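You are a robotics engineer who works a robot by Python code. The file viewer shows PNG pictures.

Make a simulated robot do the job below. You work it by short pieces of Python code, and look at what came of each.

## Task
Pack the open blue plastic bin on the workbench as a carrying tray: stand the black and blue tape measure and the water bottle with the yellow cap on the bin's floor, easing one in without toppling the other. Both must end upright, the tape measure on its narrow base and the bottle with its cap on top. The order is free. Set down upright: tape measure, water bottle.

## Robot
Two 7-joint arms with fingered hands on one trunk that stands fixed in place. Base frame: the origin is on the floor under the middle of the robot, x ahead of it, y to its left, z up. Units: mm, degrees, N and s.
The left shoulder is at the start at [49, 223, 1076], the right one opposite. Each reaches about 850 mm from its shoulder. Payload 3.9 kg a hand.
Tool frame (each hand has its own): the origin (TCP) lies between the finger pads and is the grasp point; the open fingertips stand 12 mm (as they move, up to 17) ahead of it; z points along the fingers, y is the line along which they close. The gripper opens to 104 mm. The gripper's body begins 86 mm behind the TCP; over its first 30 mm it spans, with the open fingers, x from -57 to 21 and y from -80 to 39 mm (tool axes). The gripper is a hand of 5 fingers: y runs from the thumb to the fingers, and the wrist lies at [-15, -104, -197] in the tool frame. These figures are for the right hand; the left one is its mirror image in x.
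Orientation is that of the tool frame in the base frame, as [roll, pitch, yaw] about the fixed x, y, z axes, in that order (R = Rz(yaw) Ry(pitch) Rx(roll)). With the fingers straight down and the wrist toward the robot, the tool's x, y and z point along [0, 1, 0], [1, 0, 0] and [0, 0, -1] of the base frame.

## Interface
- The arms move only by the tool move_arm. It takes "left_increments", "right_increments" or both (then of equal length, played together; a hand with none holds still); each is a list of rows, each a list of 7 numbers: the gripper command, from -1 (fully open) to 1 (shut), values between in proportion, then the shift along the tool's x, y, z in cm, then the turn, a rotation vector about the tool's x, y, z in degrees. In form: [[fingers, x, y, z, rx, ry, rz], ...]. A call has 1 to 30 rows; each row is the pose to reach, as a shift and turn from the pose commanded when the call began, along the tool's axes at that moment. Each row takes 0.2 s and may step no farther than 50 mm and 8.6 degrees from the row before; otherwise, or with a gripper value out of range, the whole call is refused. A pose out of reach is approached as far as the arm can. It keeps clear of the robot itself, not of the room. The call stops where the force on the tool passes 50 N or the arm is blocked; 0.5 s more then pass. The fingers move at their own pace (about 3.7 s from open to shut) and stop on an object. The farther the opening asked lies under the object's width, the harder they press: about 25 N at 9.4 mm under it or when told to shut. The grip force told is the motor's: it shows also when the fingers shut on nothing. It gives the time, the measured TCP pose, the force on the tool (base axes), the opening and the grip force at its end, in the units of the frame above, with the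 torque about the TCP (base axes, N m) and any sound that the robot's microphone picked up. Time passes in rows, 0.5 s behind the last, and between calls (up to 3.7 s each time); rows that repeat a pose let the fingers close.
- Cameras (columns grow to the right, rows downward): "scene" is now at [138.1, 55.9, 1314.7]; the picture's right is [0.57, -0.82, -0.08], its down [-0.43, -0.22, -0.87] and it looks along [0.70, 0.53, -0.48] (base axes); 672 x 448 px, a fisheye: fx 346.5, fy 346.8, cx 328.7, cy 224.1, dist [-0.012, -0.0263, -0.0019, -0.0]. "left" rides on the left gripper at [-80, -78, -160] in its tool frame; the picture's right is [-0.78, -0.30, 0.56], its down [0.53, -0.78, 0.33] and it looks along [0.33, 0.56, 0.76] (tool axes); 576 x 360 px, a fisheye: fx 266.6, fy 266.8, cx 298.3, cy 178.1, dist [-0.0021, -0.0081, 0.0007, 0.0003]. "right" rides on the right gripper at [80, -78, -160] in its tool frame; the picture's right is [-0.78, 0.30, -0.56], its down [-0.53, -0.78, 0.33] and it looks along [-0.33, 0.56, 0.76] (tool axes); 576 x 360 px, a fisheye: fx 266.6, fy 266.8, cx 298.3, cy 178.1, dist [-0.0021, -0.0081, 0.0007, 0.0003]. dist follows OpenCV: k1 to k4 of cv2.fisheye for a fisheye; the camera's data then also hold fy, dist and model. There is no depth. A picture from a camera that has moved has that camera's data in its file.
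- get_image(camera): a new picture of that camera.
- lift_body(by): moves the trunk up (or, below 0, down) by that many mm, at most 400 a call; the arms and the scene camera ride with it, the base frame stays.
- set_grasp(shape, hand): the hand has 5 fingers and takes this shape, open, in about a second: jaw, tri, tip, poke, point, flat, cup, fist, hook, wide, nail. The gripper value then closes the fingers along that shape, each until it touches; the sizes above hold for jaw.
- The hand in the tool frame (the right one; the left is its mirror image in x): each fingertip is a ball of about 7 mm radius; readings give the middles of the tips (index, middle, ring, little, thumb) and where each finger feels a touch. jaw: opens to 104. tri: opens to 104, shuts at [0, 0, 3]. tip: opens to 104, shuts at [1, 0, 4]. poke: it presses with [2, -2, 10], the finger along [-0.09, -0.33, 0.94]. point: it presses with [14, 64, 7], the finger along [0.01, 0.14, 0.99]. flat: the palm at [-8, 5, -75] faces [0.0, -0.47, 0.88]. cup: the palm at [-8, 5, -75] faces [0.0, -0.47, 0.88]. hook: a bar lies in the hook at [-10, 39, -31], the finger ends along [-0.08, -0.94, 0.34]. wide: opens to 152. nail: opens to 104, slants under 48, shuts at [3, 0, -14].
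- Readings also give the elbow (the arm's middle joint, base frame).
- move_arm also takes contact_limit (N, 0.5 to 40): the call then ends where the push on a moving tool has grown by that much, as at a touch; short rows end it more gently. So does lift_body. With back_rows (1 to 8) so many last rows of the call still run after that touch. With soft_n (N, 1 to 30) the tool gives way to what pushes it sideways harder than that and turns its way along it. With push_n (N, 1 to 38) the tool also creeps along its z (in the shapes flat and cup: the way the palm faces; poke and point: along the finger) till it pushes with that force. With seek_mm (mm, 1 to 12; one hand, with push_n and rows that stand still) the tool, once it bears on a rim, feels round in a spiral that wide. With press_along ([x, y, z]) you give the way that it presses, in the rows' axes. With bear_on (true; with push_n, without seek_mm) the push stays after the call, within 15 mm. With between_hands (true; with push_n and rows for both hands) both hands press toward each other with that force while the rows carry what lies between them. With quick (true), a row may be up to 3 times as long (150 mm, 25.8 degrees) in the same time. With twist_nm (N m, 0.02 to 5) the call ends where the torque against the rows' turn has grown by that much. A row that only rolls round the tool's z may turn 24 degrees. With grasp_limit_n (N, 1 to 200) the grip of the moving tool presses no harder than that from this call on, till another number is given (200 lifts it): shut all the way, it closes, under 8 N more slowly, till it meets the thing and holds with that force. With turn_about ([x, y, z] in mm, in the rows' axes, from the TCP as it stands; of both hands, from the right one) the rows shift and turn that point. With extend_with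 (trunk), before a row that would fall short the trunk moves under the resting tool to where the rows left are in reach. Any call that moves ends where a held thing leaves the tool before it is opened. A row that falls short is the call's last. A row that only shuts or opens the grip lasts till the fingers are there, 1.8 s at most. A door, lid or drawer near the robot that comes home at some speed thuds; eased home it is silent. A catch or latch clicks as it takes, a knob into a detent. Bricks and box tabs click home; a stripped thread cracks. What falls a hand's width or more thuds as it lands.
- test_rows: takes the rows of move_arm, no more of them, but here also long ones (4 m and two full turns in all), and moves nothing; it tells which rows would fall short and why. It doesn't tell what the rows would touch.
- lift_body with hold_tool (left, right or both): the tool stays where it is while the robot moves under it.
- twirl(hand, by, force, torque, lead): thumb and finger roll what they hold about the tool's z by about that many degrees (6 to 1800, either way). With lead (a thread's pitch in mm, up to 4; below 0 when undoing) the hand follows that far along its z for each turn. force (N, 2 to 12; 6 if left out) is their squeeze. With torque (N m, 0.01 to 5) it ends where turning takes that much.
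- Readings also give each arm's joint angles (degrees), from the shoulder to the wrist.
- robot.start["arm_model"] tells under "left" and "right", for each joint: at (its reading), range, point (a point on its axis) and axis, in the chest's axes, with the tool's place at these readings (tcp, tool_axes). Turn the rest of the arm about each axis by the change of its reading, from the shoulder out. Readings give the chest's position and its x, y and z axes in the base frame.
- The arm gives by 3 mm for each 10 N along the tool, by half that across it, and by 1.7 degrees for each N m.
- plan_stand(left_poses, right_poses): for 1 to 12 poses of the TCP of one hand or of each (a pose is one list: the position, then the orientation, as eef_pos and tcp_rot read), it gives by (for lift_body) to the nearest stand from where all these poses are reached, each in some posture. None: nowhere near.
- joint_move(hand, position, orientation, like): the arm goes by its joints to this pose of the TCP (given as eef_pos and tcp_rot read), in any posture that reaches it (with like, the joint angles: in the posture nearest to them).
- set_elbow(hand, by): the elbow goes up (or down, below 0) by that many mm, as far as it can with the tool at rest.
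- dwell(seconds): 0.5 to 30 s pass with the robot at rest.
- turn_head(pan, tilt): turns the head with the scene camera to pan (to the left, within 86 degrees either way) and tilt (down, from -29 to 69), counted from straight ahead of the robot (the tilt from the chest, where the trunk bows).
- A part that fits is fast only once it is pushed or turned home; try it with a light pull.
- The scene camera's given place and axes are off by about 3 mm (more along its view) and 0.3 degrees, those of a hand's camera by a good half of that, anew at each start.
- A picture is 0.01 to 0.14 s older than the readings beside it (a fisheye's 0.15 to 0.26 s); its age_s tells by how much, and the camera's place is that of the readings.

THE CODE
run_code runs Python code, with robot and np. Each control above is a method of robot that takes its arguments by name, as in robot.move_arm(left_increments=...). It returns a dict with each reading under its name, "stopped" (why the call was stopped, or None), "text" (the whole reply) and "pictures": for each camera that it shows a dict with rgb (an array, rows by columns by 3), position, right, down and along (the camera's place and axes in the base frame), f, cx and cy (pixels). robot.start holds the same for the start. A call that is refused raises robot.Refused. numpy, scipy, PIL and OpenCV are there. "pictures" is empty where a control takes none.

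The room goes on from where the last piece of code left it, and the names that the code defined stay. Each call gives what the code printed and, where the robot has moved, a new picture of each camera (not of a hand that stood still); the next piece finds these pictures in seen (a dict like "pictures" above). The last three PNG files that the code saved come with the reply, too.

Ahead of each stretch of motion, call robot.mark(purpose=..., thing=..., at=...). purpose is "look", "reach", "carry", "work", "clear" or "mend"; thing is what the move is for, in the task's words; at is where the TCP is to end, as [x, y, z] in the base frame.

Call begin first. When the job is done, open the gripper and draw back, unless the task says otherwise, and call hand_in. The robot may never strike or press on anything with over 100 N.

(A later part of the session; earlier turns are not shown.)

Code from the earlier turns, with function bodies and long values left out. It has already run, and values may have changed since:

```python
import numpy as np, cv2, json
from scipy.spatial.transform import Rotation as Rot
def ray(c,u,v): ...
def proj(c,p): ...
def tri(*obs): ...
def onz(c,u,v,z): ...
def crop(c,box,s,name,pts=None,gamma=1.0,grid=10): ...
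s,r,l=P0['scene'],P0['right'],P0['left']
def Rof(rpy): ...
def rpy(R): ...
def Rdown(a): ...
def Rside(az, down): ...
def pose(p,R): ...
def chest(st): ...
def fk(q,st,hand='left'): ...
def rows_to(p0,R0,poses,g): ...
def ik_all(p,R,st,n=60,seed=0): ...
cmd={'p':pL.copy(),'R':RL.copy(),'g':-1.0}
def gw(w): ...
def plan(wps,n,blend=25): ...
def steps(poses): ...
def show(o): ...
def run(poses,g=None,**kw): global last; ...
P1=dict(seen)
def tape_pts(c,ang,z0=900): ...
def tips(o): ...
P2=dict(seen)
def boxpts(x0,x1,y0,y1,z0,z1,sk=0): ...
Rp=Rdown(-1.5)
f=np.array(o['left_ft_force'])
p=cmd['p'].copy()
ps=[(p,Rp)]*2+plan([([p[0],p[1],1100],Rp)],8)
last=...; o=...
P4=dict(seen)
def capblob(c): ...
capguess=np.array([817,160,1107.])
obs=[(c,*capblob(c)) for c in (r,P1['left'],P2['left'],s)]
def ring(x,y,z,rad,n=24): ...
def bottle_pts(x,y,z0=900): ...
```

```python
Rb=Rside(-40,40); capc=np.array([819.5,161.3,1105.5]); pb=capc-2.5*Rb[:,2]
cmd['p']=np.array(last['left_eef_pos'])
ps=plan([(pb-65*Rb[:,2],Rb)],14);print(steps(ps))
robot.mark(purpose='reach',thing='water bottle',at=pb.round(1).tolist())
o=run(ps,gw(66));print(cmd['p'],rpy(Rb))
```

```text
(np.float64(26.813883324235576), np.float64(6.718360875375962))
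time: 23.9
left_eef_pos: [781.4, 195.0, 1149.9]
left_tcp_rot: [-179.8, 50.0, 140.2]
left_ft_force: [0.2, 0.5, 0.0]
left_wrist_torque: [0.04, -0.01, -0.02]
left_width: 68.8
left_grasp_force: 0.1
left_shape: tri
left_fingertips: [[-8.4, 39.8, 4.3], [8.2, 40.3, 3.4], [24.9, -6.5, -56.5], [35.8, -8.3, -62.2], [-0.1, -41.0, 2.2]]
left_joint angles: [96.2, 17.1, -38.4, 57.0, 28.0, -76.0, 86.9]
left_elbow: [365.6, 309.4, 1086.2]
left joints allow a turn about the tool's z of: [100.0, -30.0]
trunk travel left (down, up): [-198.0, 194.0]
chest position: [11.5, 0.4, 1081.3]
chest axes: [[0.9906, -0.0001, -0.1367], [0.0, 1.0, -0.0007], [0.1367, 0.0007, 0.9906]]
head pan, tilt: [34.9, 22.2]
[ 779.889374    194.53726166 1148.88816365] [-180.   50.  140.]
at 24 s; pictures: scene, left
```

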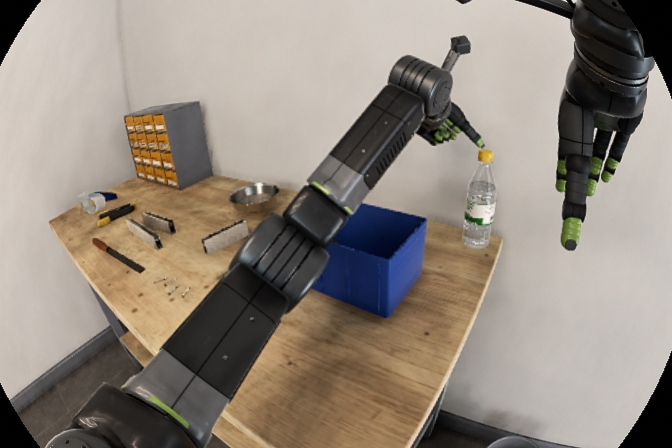

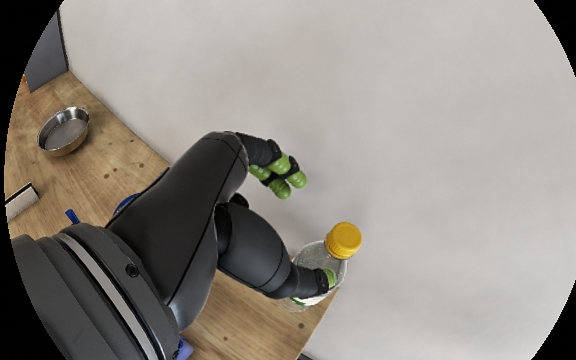

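```python
P5=dict(seen);c=P5['left']
ob=(c,*capblob(c));print(ob[1:])
print(tri(*obs,ob,ob,ob), onz(*ob,1107.4))
cp=np.r_[ring(819.5,161.3,1097,15.5,36),ring(819.5,161.3,1117.5,15,36),tips(last)]
crop(c,(260,150,380,320),6,'a.png',cp)
```

```text
(343.0021830394626, 240.13081444164567)
(array([ 817.5,  161.2, 1107.6]), [0.9, 1.0, 1.6, 0.3, 0.4, 0.4, 0.4]) [ 817.3  160.9 1107.4]
at 24 s; pictures: a.png
```

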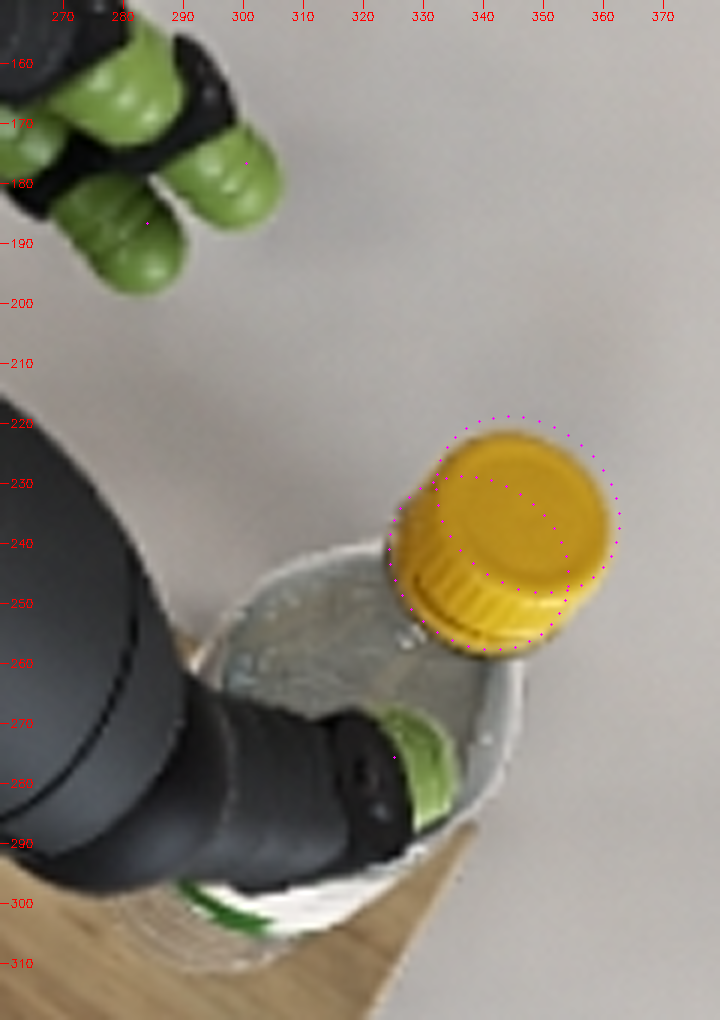

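```python
capc=np.array([818,161.2,1105.8]); pb=capc-2.5*Rb[:,2]
cmd['p']=np.array(last['left_eef_pos'])
ps=plan([(pb,Rb)],6)
robot.mark(purpose='reach',thing='water bottle',at=pb.round(1).tolist())
o=run(ps+[ps[-1]]*2,[gw(66)]*3+[gw(56)]*3+[1,1],grasp_limit_n=20);print(pb)
```

```text
time: 27.8
left_eef_pos: [817.4, 162.5, 1106.5]
left_tcp_rot: [-179.9, 49.8, 140.1]
left_ft_force: [-0.6, 0.8, 0.4]
left_mean force: [-0.05, 0.73, 0.06]
left_wrist_torque: [0.03, 0.0, -0.03]
left_width: 21.3
left_grasp_force: 19.6
left_shape: tri
left_fingertips: [[-9.4, 20.6, 3.9], [10.2, 15.9, 3.3], [24.0, -7.1, -63.1], [36.3, -6.9, -67.1], [0.4, -20.4, 3.5]]
left_touch: [[-7.1, 16.4, 3.2], [6.4, 11.6, 8.0], -, -, [-0.6, -15.7, 4.4]]
left_joint angles: [95.3, 10.9, -40.0, 46.4, 24.5, -67.5, 88.0]
left_elbow: [374.3, 272.6, 1079.2]
left joints allow a turn about the tool's z of: [60.0, -20.0]
trunk travel left (down, up): [-198.0, 194.0]
chest position: [11.6, 0.3, 1081.2]
chest axes: [[0.9906, -0.0001, -0.1368], [0.0, 1.0, -0.0006], [0.1368, 0.0006, 0.9906]]
head pan, tilt: [34.9, 22.2]
[ 816.53293978  162.43100969 1107.40696902]
at 28 s; pictures: scene, left
```

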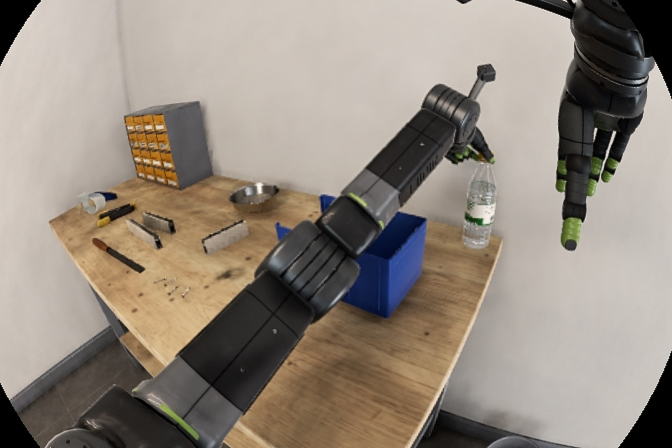

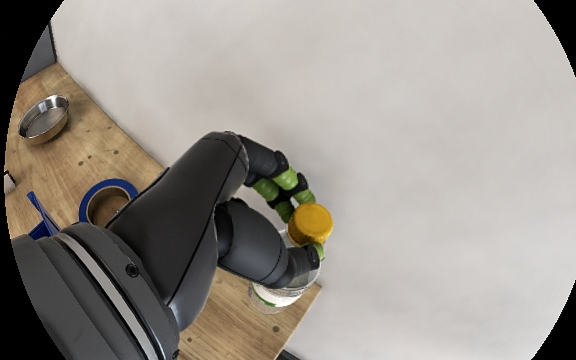

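```python
P6=dict(seen);G3=last;c=P6['left']
cp=np.r_[ring(817.6,161.2,1097,15.5,36),ring(817.6,161.2,1117.5,15,36),tips(last)]
crop(c,(240,150,360,320),6,'a.png',cp,gamma=0.7)
crop(P6['scene'],(430,120,520,255),7,'b.png',None,gamma=0.7)
T=tips(last)-[817.6,161.2,0];al=np.array([np.cos(np.radians(-40)),np.sin(np.radians(-40)),0])
print(np.c_[T@al,T@Rb[:,1],T[:,2]].round(1))
```

```text
[[   8.    21.5 1111.1]
 [  -5.1   16.8 1096.6]
 [ -64.7   -6.2 1128.9]
 [ -75.7   -6.  1122.1]
 [   1.4  -19.5 1104. ]]
at 28 s; pictures: a.png, b.png
```

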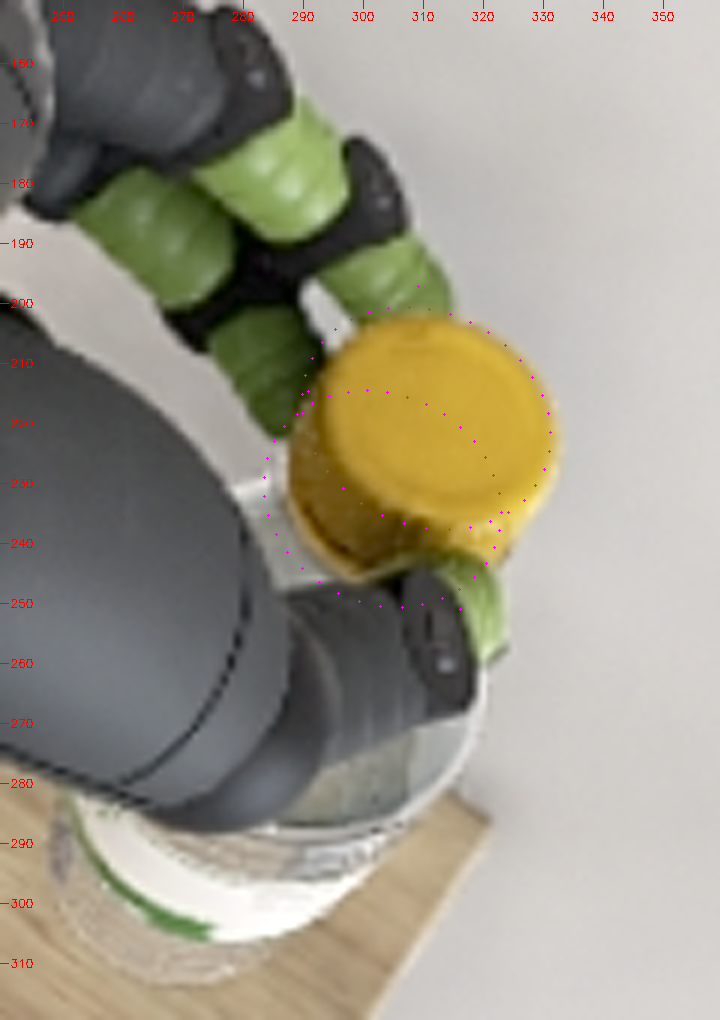

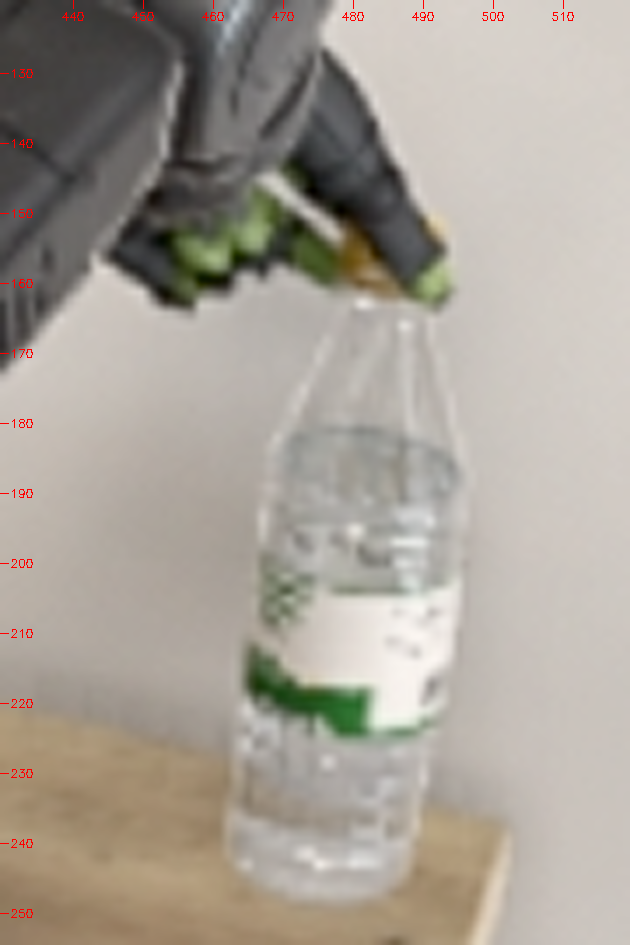

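```python
robot.mark(purpose='carry',thing='water bottle',at=[582,300,1110])
ps=plan([(pb+[-3,1,30],Rb)],5)
o=run(ps,1,grasp_limit_n=24)
```

```text
time: 29.3
left_eef_pos: [813.8, 163.2, 1135.6]
left_tcp_rot: [-179.7, 49.8, 140.2]
left_ft_force: [0.2, 0.6, -3.9]
left_wrist_torque: [0.05, 0.02, -0.01]
left_width: 20.2
left_grasp_force: 24.0
left_shape: tri
left_fingertips: [[-7.9, 20.5, 3.7], [9.1, 14.5, 4.3], [25.3, -5.1, -65.5], [37.0, -4.5, -70.5], [0.4, -20.4, 3.5]]
left_touch: [[-7.3, 16.3, 3.4], [6.3, 11.5, 8.1], -, -, [-0.5, -15.2, 4.4]]
left_joint angles: [99.6, 10.4, -41.2, 43.6, 26.7, -68.6, 87.0]
left_elbow: [372.6, 268.2, 1105.1]
left joints allow a turn about the tool's z of: [60.0, -20.0]
trunk travel left (down, up): [-198.0, 194.0]
chest position: [11.8, 0.7, 1079.6]
chest axes: [[0.9905, -0.0001, -0.1376], [0.0, 1.0, -0.0007], [0.1376, 0.0007, 0.9905]]
head pan, tilt: [34.9, 22.2]
at 29 s; pictures: scene, left
```

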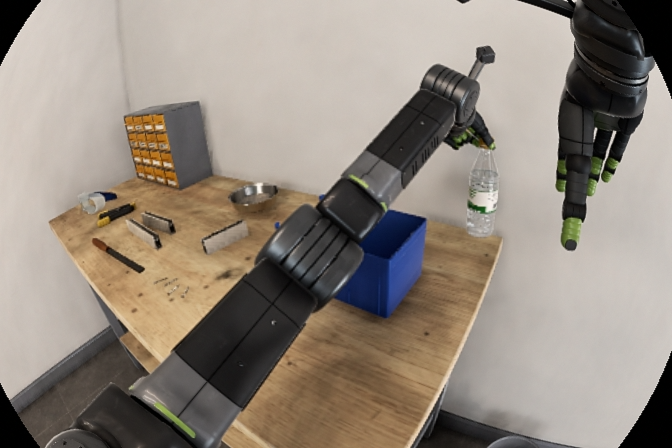

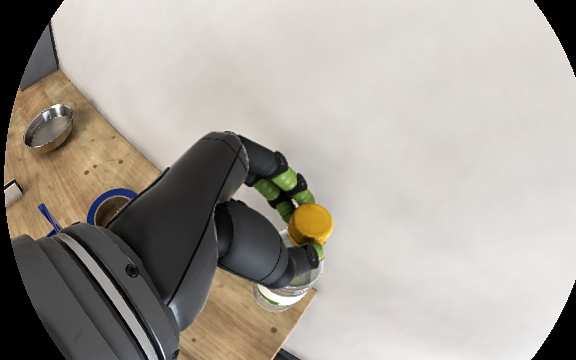

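```python
P7=dict(seen);G4=last
ps=plan([([755,192,1264],Rb),([581,301,1262],Rb)],17,blend=22);print(steps(ps))
print([(p.round().tolist()) for p,_ in ps[5:12]])
t=robot.test_rows(left_increments=rows_to(cmd['p'],cmd['R'],ps+[([581,301,1106],Rb)],1))['text'];print(t)
if t.startswith('every row'):
    robot.mark(purpose='carry',thing='water bottle',at=[582,300,1110])
    o=run(ps,1)
```

```text
(np.float64(27.261483082646343), np.float64(5.048642254075309e-16))
[[770.0, 185.0, 1231.0], [756.0, 192.0, 1252.0], [738.0, 203.0, 1262.0], [716.0, 216.0, 1263.0], [693.0, 231.0, 1263.0], [670.0, 245.0, 1263.0], [647.0, 260.0, 1263.0]]
every row is in reach
left fingertips at the last pose, as now bent (base frame): [[600.0, 311.0, 1109.0], [589.0, 315.0, 1096.0], [528.0, 340.0, 1128.0], [519.0, 347.0, 1122.0], [570.0, 285.0, 1103.0]]
time: 34.0
left_eef_pos: [582.0, 300.9, 1260.3]
left_tcp_rot: [-179.7, 49.8, 140.2]
left_ft_force: [0.6, -0.7, -5.0]
left_wrist_torque: [0.0, 0.04, 0.0]
left_width: 20.2
left_grasp_force: 23.8
left_shape: tri
left_fingertips: [[-7.8, 19.5, 4.4], [9.8, 15.0, 3.4], [24.8, -5.4, -66.3], [37.0, -4.5, -70.5], [0.4, -20.4, 3.5]]
left_touch: [[-7.6, 15.4, 3.2], [4.9, 11.9, 8.2], -, -, [-0.8, -14.8, 4.9]]
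left_joint angles: [101.1, 41.2, -30.0, 92.4, 47.3, -105.9, 89.0]
left_elbow: [300.3, 428.2, 1109.5]
left joints allow a turn about the tool's z of: [170.0, -90.0]
trunk travel left (down, up): [-198.0, 194.0]
chest position: [9.9, 2.0, 1082.8]
chest axes: [[0.9909, -0.0002, -0.1345], [0.0, 1.0, -0.0016], [0.1345, 0.0016, 0.9909]]
head pan, tilt: [34.9, 22.2]
at 34 s; pictures: scene, left
```

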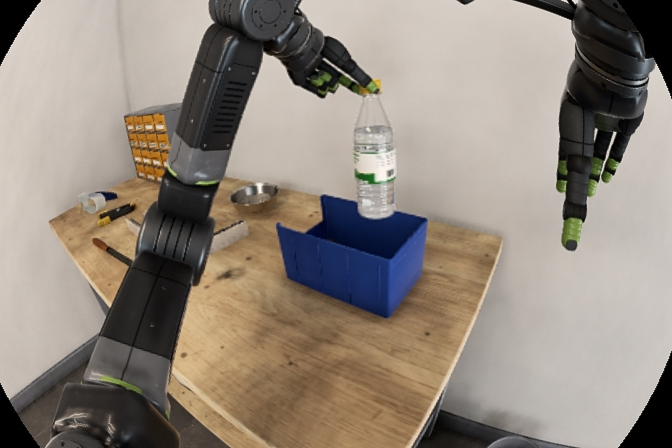

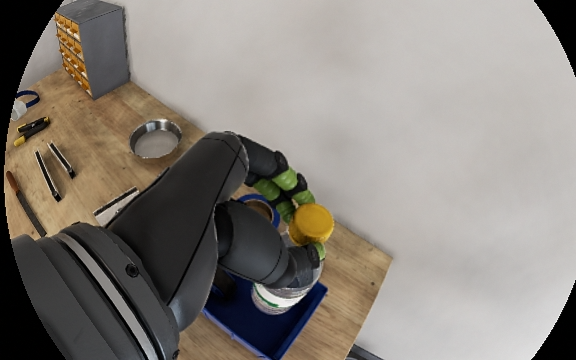

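```python
G5=last
P8={k:robot.get_image(camera=k)['pictures'][k] for k in('scene','right','left')}
d=np.array(G5['left_eef_pos'])-np.array(G3['left_eef_pos'])
bx,by,bz=np.array([818.5,161.2,900])+d;print(bx,by,bz)
B=bottle_pts(bx,by,bz)
crop(P8['scene'],(330,65,420,230),6,'a.png',B)
crop(P8['right'],(20,0,220,160),5,'b.png',np.r_[B,ring(bx,by,903,32,50)],gamma=0.6)
crop(P8['left'],(190,190,350,360),6,'c.png',np.r_[B,ring(bx,by,903,32,50)],gamma=0.6)
```

```text
583.1 299.59999999999997 1053.8
at 35 s; pictures: a.png, b.png, c.png
```

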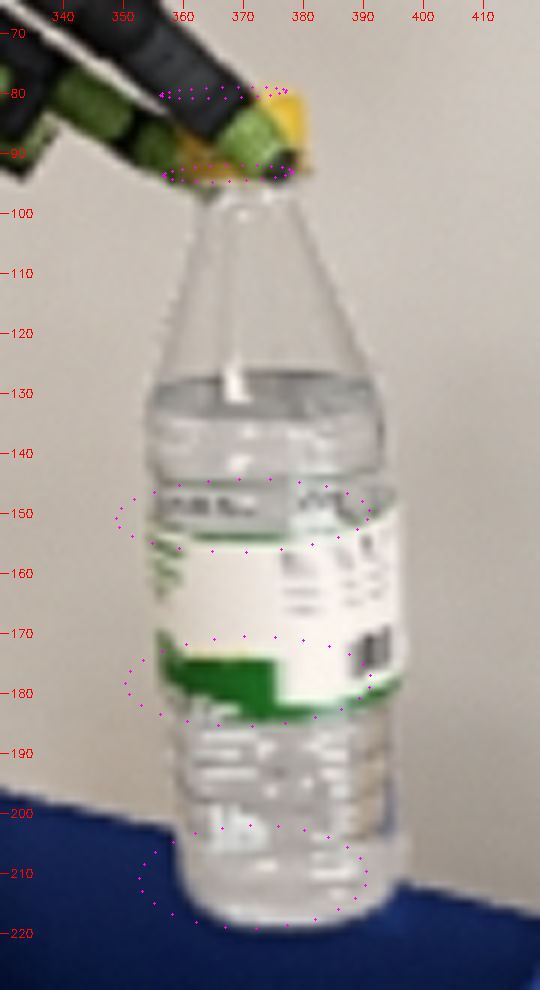

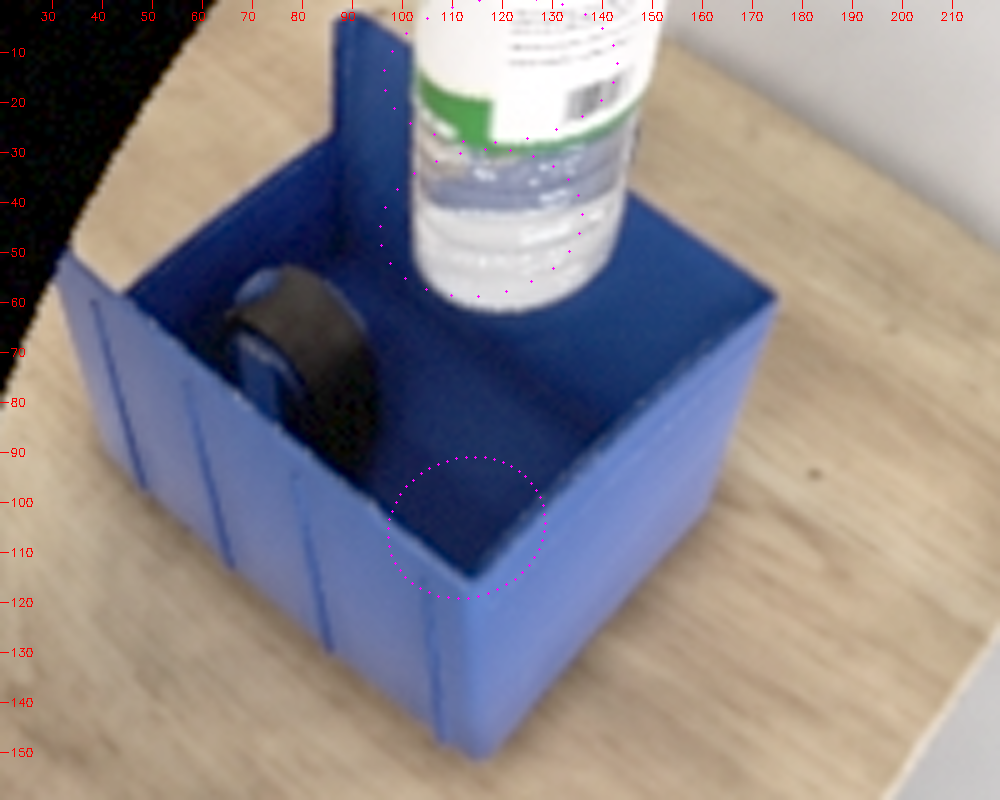

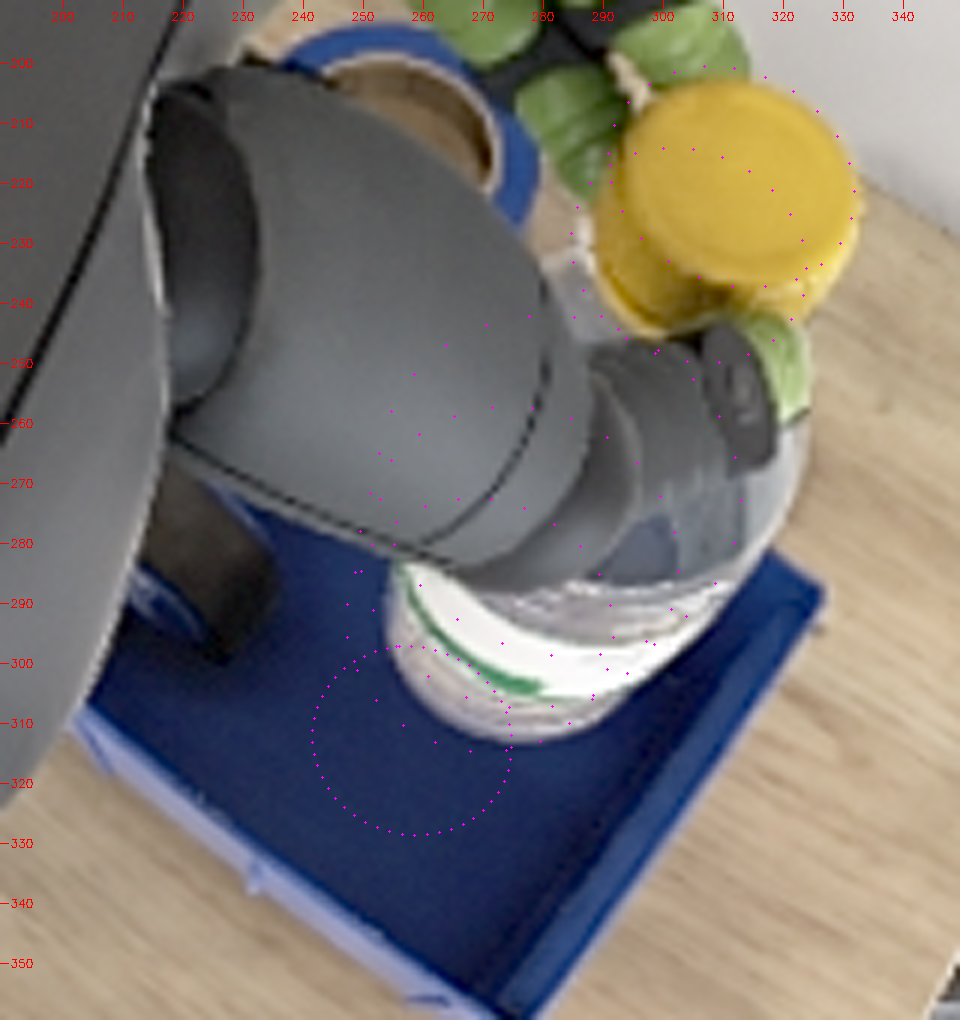

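```python
b0=np.array([bx,by,bz+8])
ul=proj(P8['left'],b0)[0]+[6.2,-1.3];ur=proj(P8['right'],b0)[0]+[7.2,3.2]
bb,e=tri((P8['left'],*ul),(P8['right'],*ur));print(bb,e,bb-b0,onz(P8['left'],*ul,b0[2])-b0,onz(P8['right'],*ur,b0[2])-b0)
ct=np.array([bx,by,bz+217]);ctm=onz(P8['left'],313,220.5,ct[2]);print(ctm-ct)
ax=ctm-bb;ax/=np.linalg.norm(ax);print(ax,np.degrees(np.arccos(ax[2])))
print('tape near end',onz(P4['left'],399,250,903),'lip',onz(P4['left'],480,168,1010))
```

```text
[ 593.8  293.8 1050.8] [0.4, 0.4] [ 10.7  -5.8 -11. ] [ 6.9 -5.8  0. ] [  2.5 -13.2   0. ]
[-1.  -1.6  0. ]
[-0.05309712  0.01906051  0.99840743] 3.234035564547214
tape near end [570.2 363.6 903. ] lip [ 571.  240. 1010.]
at 35 s; pictures: none, as the robot has not moved
```

```python
ax=np.array([-0.038,0.021,1]);ax/=np.linalg.norm(ax)
Rc=Rot.from_rotvec(np.cross(ax,[0,0,1])).as_matrix()@Rb
robot.mark(purpose='carry',thing='water bottle',at=[582,304,1110])
ps=plan([([581,304,1225],Rc),([581,304,1124],Rc)],10,blend=12);print(steps(ps))
o=run(ps,1)
f=np.array(o['left_ft_force'])
if not o['stopped'] and np.hypot(f[0],f[1])<2 and f[2]<-3 and o['left_elbow'][2]>975:
    o=run([(np.array([581,304,z]),Rc) for z in np.arange(1122,1102,-1.5)],1,contact_limit=4)
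```

```text
(np.float64(18.410174582820673), np.float64(0.9953225251071965))
time: 37.1
left_eef_pos: [582.0, 306.0, 1124.4]
left_tcp_rot: [-179.4, 47.8, 140.3]
left_ft_force: [0.6, 0.2, -3.7]
left_wrist_torque: [0.02, 0.02, 0.0]
left_width: 20.0
left_grasp_force: 24.1
left_shape: tri
left_fingertips: [[-7.8, 19.5, 4.4], [9.9, 14.6, 3.5], [24.8, -5.4, -66.3], [37.0, -4.5, -70.5], [0.4, -20.4, 3.5]]
left_touch: [[-7.9, 15.0, 2.8], [5.6, 12.3, 8.3], -, -, [-1.0, -15.0, 4.0]]
left_joint angles: [76.7, 49.7, -25.5, 109.3, 46.0, -97.0, 95.2]
left_elbow: [256.7, 466.2, 1016.8]
left joints allow a turn about the tool's z of: [240.0, -90.0]
trunk travel left (down, up): [-198.0, 194.0]
chest position: [10.0, 2.2, 1082.6]
chest axes: [[0.9909, -0.0002, -0.1347], [0.0, 1.0, -0.0017], [0.1347, 0.0017, 0.9909]]
head pan, tilt: [34.9, 22.2]
time: 39.8
left_eef_pos: [581.0, 305.9, 1112.2]
left_tcp_rot: [-179.4, 47.8, 140.5]
left_ft_force: [0.6, 0.3, -2.1]
left_wrist_torque: [0.04, 0.01, 0.03]
left_width: 20.0
left_grasp_force: 24.3
left_shape: tri
left_fingertips: [[-7.8, 19.5, 4.4], [9.9, 14.6, 3.5], [24.8, -5.4, -66.3], [37.0, -4.5, -70.5], [-1.3, -20.3, 2.4]]
left_touch: [[-8.1, 15.5, 3.0], [6.2, 12.5, 8.9], -, -, [-2.4, -16.0, 4.8]]
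left_joint angles: [75.3, 51.1, -26.2, 110.6, 46.3, -95.4, 96.4]
left_elbow: [252.8, 472.7, 1012.0]
left joints allow a turn about the tool's z of: [240.0, -90.0]
trunk travel left (down, up): [-199.0, 192.0]
chest position: [10.7, 1.3, 1080.9]
chest axes: [[0.9907, -0.0002, -0.1362], [0.0, 1.0, -0.0016], [0.1362, 0.0016, 0.9907]]
head pan, tilt: [34.9, 22.2]
stopped in row 11 (left hand): the force on the tool changed by as much as was asked; the commanded pose now lies on the row's line, as far along as the tool got
at 40 s; pictures: scene, left
```

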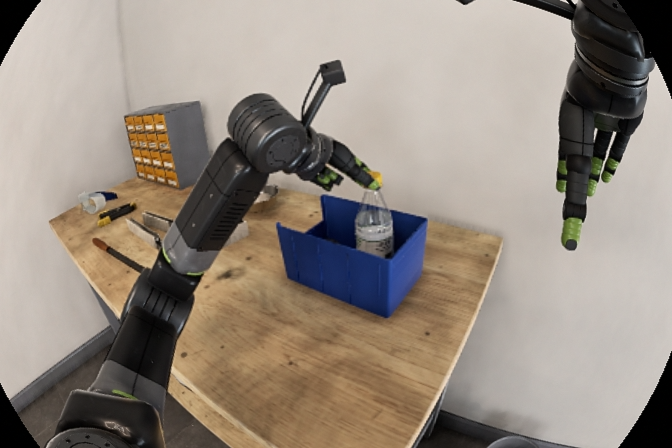

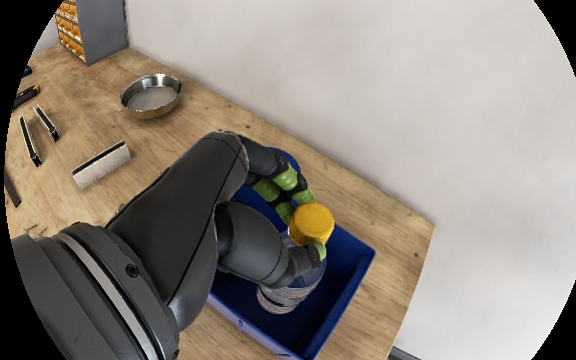

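```python
G6=last
P9={k:robot.get_image(camera=k)['pictures'][k] for k in('scene','right','left')}
ctm=onz(P9['left'],314.5,220,1120.5);print(ctm)
B=bottle_pts(ctm[0],ctm[1],903)
crop(P9['scene'],(320,150,440,290),6,'a.png',B)
crop(P9['right'],(20,0,220,160),5,'b.png',B,gamma=0.6)
crop(P9['left'],(200,190,380,360),6,'c.png',B,gamma=0.6)
```

```text
[ 583.3  300.8 1120.5]
at 40 s; pictures: a.png, b.png, c.png
```

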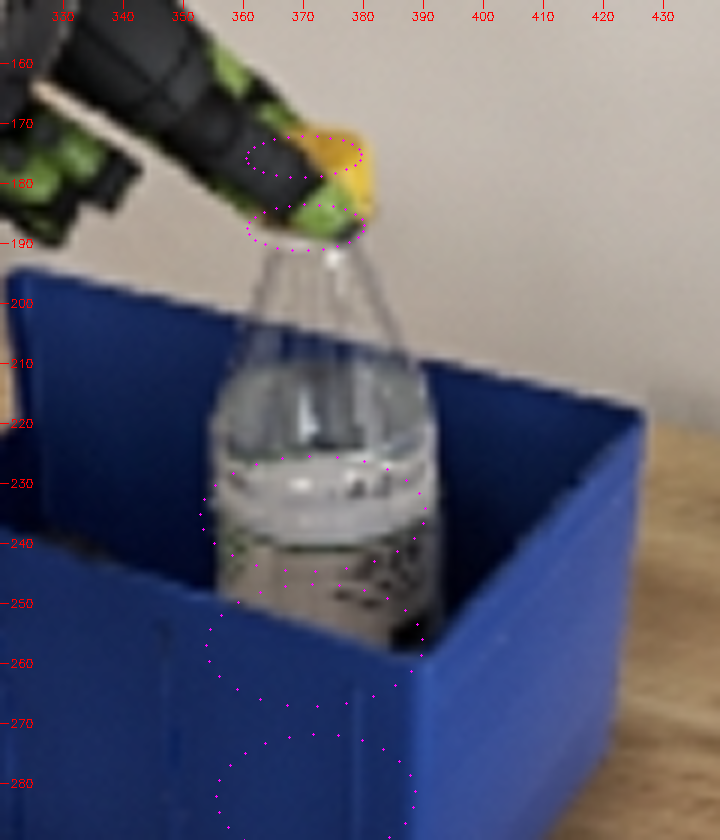

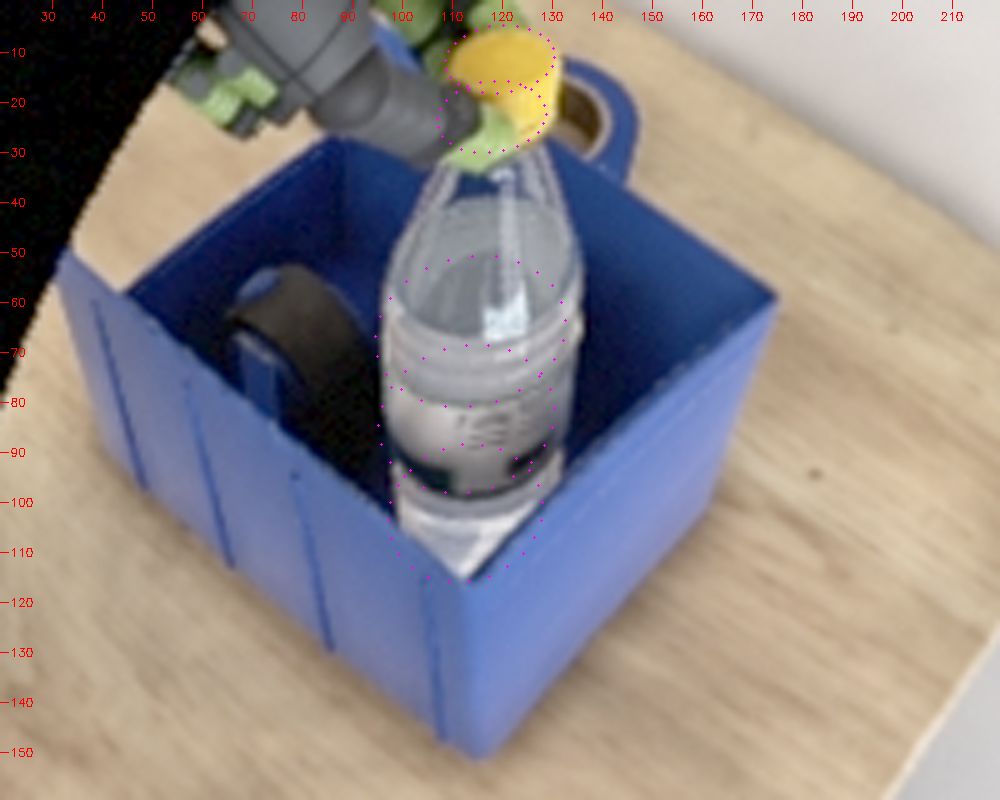

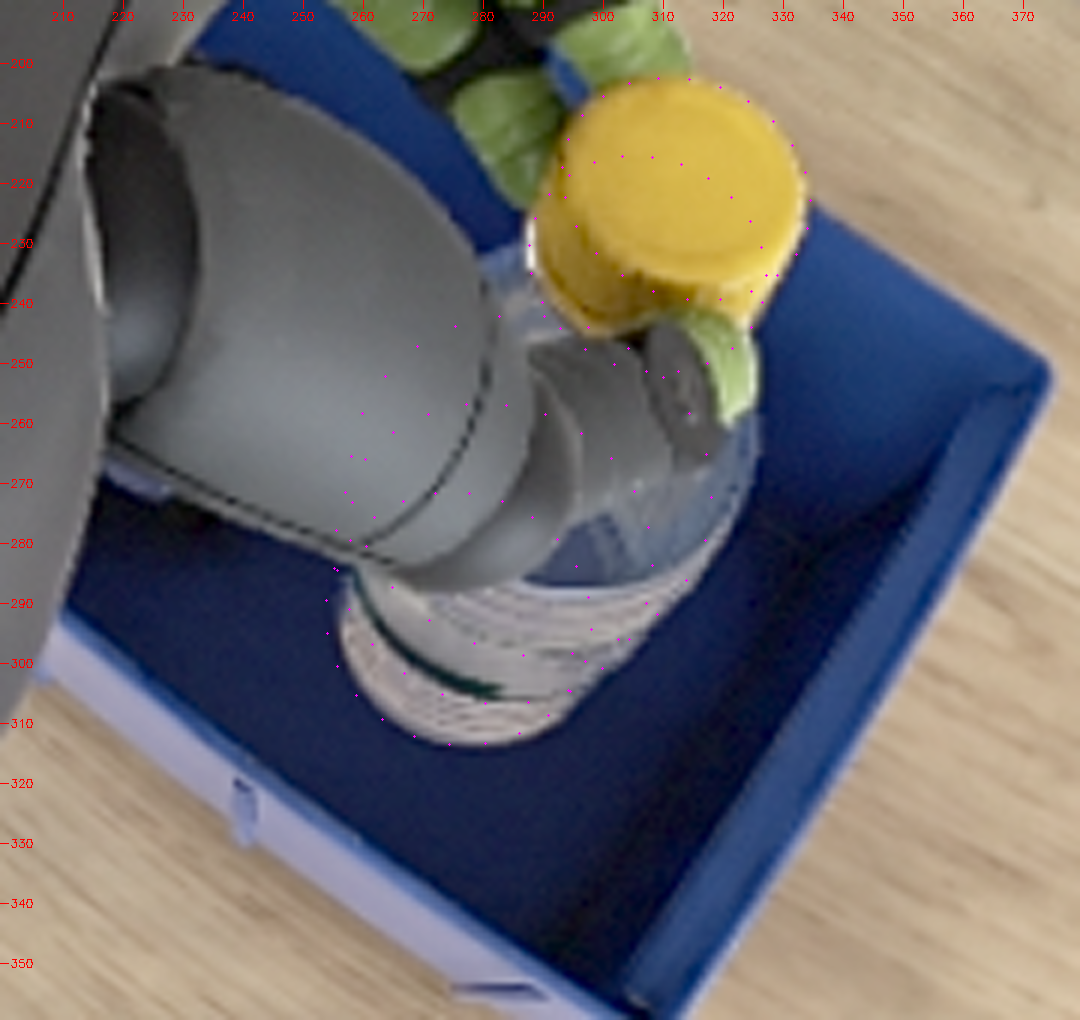

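```python
cmd['R']=Rc;p=cmd['p'].copy();pe=p-150*Rc[:,2]
ps=[(p,Rc)]*2+plan([(pe,Rc)],8);g=[gw(60)]*2+[-1]*8
t=robot.test_rows(left_increments=rows_to(cmd['p'],cmd['R'],ps,g))['text'];print(t)
if t.startswith('every row'):
    robot.mark(purpose='clear',thing='water bottle',at=pe.round().tolist())
    o=run(ps,g)
    PA={k:robot.get_image(camera=k)['pictures'][k] for k in('scene','right','left')}
    crop(PA['right'],(20,0,220,160),5,'b.png',B,gamma=0.6)
```

```text
every row is in reach
left fingertips at the last pose, as now bent (base frame): [[516.0, 385.0, 1215.0], [504.0, 390.0, 1203.0], [444.0, 415.0, 1239.0], [435.0, 422.0, 1232.0], [486.0, 359.0, 1211.0]]
time: 43.2
left_eef_pos: [497.3, 375.5, 1213.0]
left_tcp_rot: [-179.2, 47.5, 140.6]
left_ft_force: [0.9, 0.6, -0.5]
left_wrist_torque: [0.0, 0.04, 0.02]
left_width: 97.8
left_grasp_force: 0.0
left_shape: tri
left_fingertips: [[-8.5, 55.1, 4.1], [9.1, 59.2, 4.3], [24.7, -6.9, -56.3], [36.3, -8.7, -61.7], [-1.0, -58.9, 1.3]]
left_joint angles: [91.2, 63.1, -23.8, 107.2, 64.2, -103.6, 90.2]
left_elbow: [203.9, 512.3, 1079.9]
left joints allow a turn about the tool's z of: [170.0, -120.0]
trunk travel left (down, up): [-199.0, 192.0]
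chest position: [10.3, 1.7, 1082.1]
chest axes: [[0.9909, -0.0003, -0.1346], [0.0, 1.0, -0.0018], [0.1346, 0.0018, 0.9909]]
head pan, tilt: [34.9, 22.2]
at 43 s; pictures: scene, left, b.png
```

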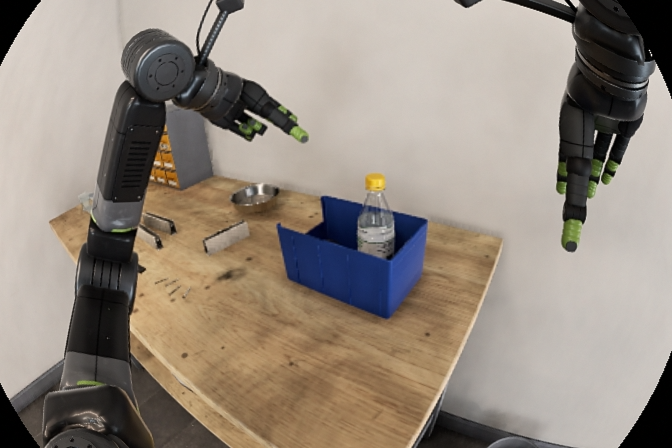

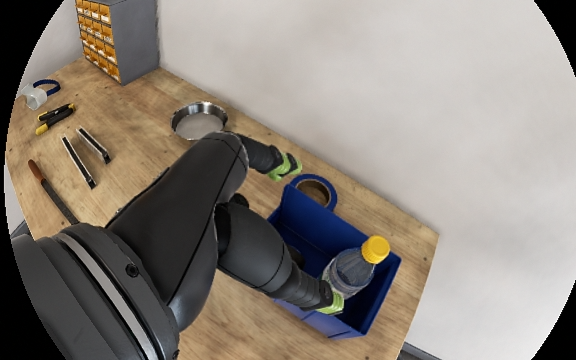

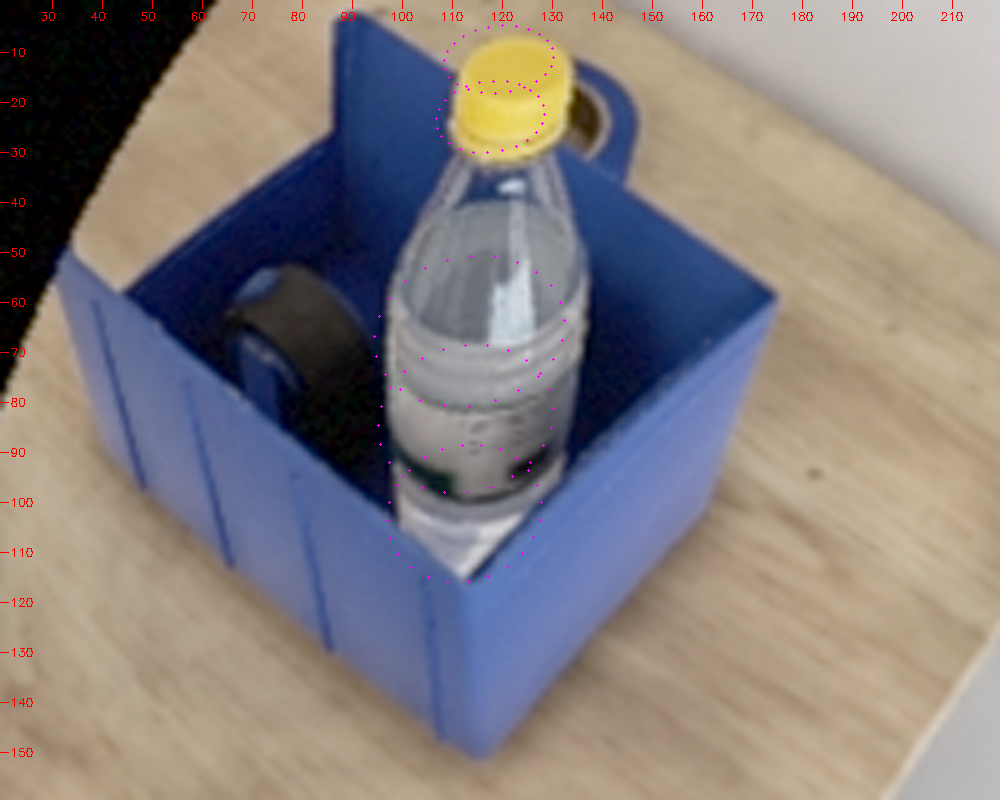

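Request:
hand_in()

```text
Handed in.
```

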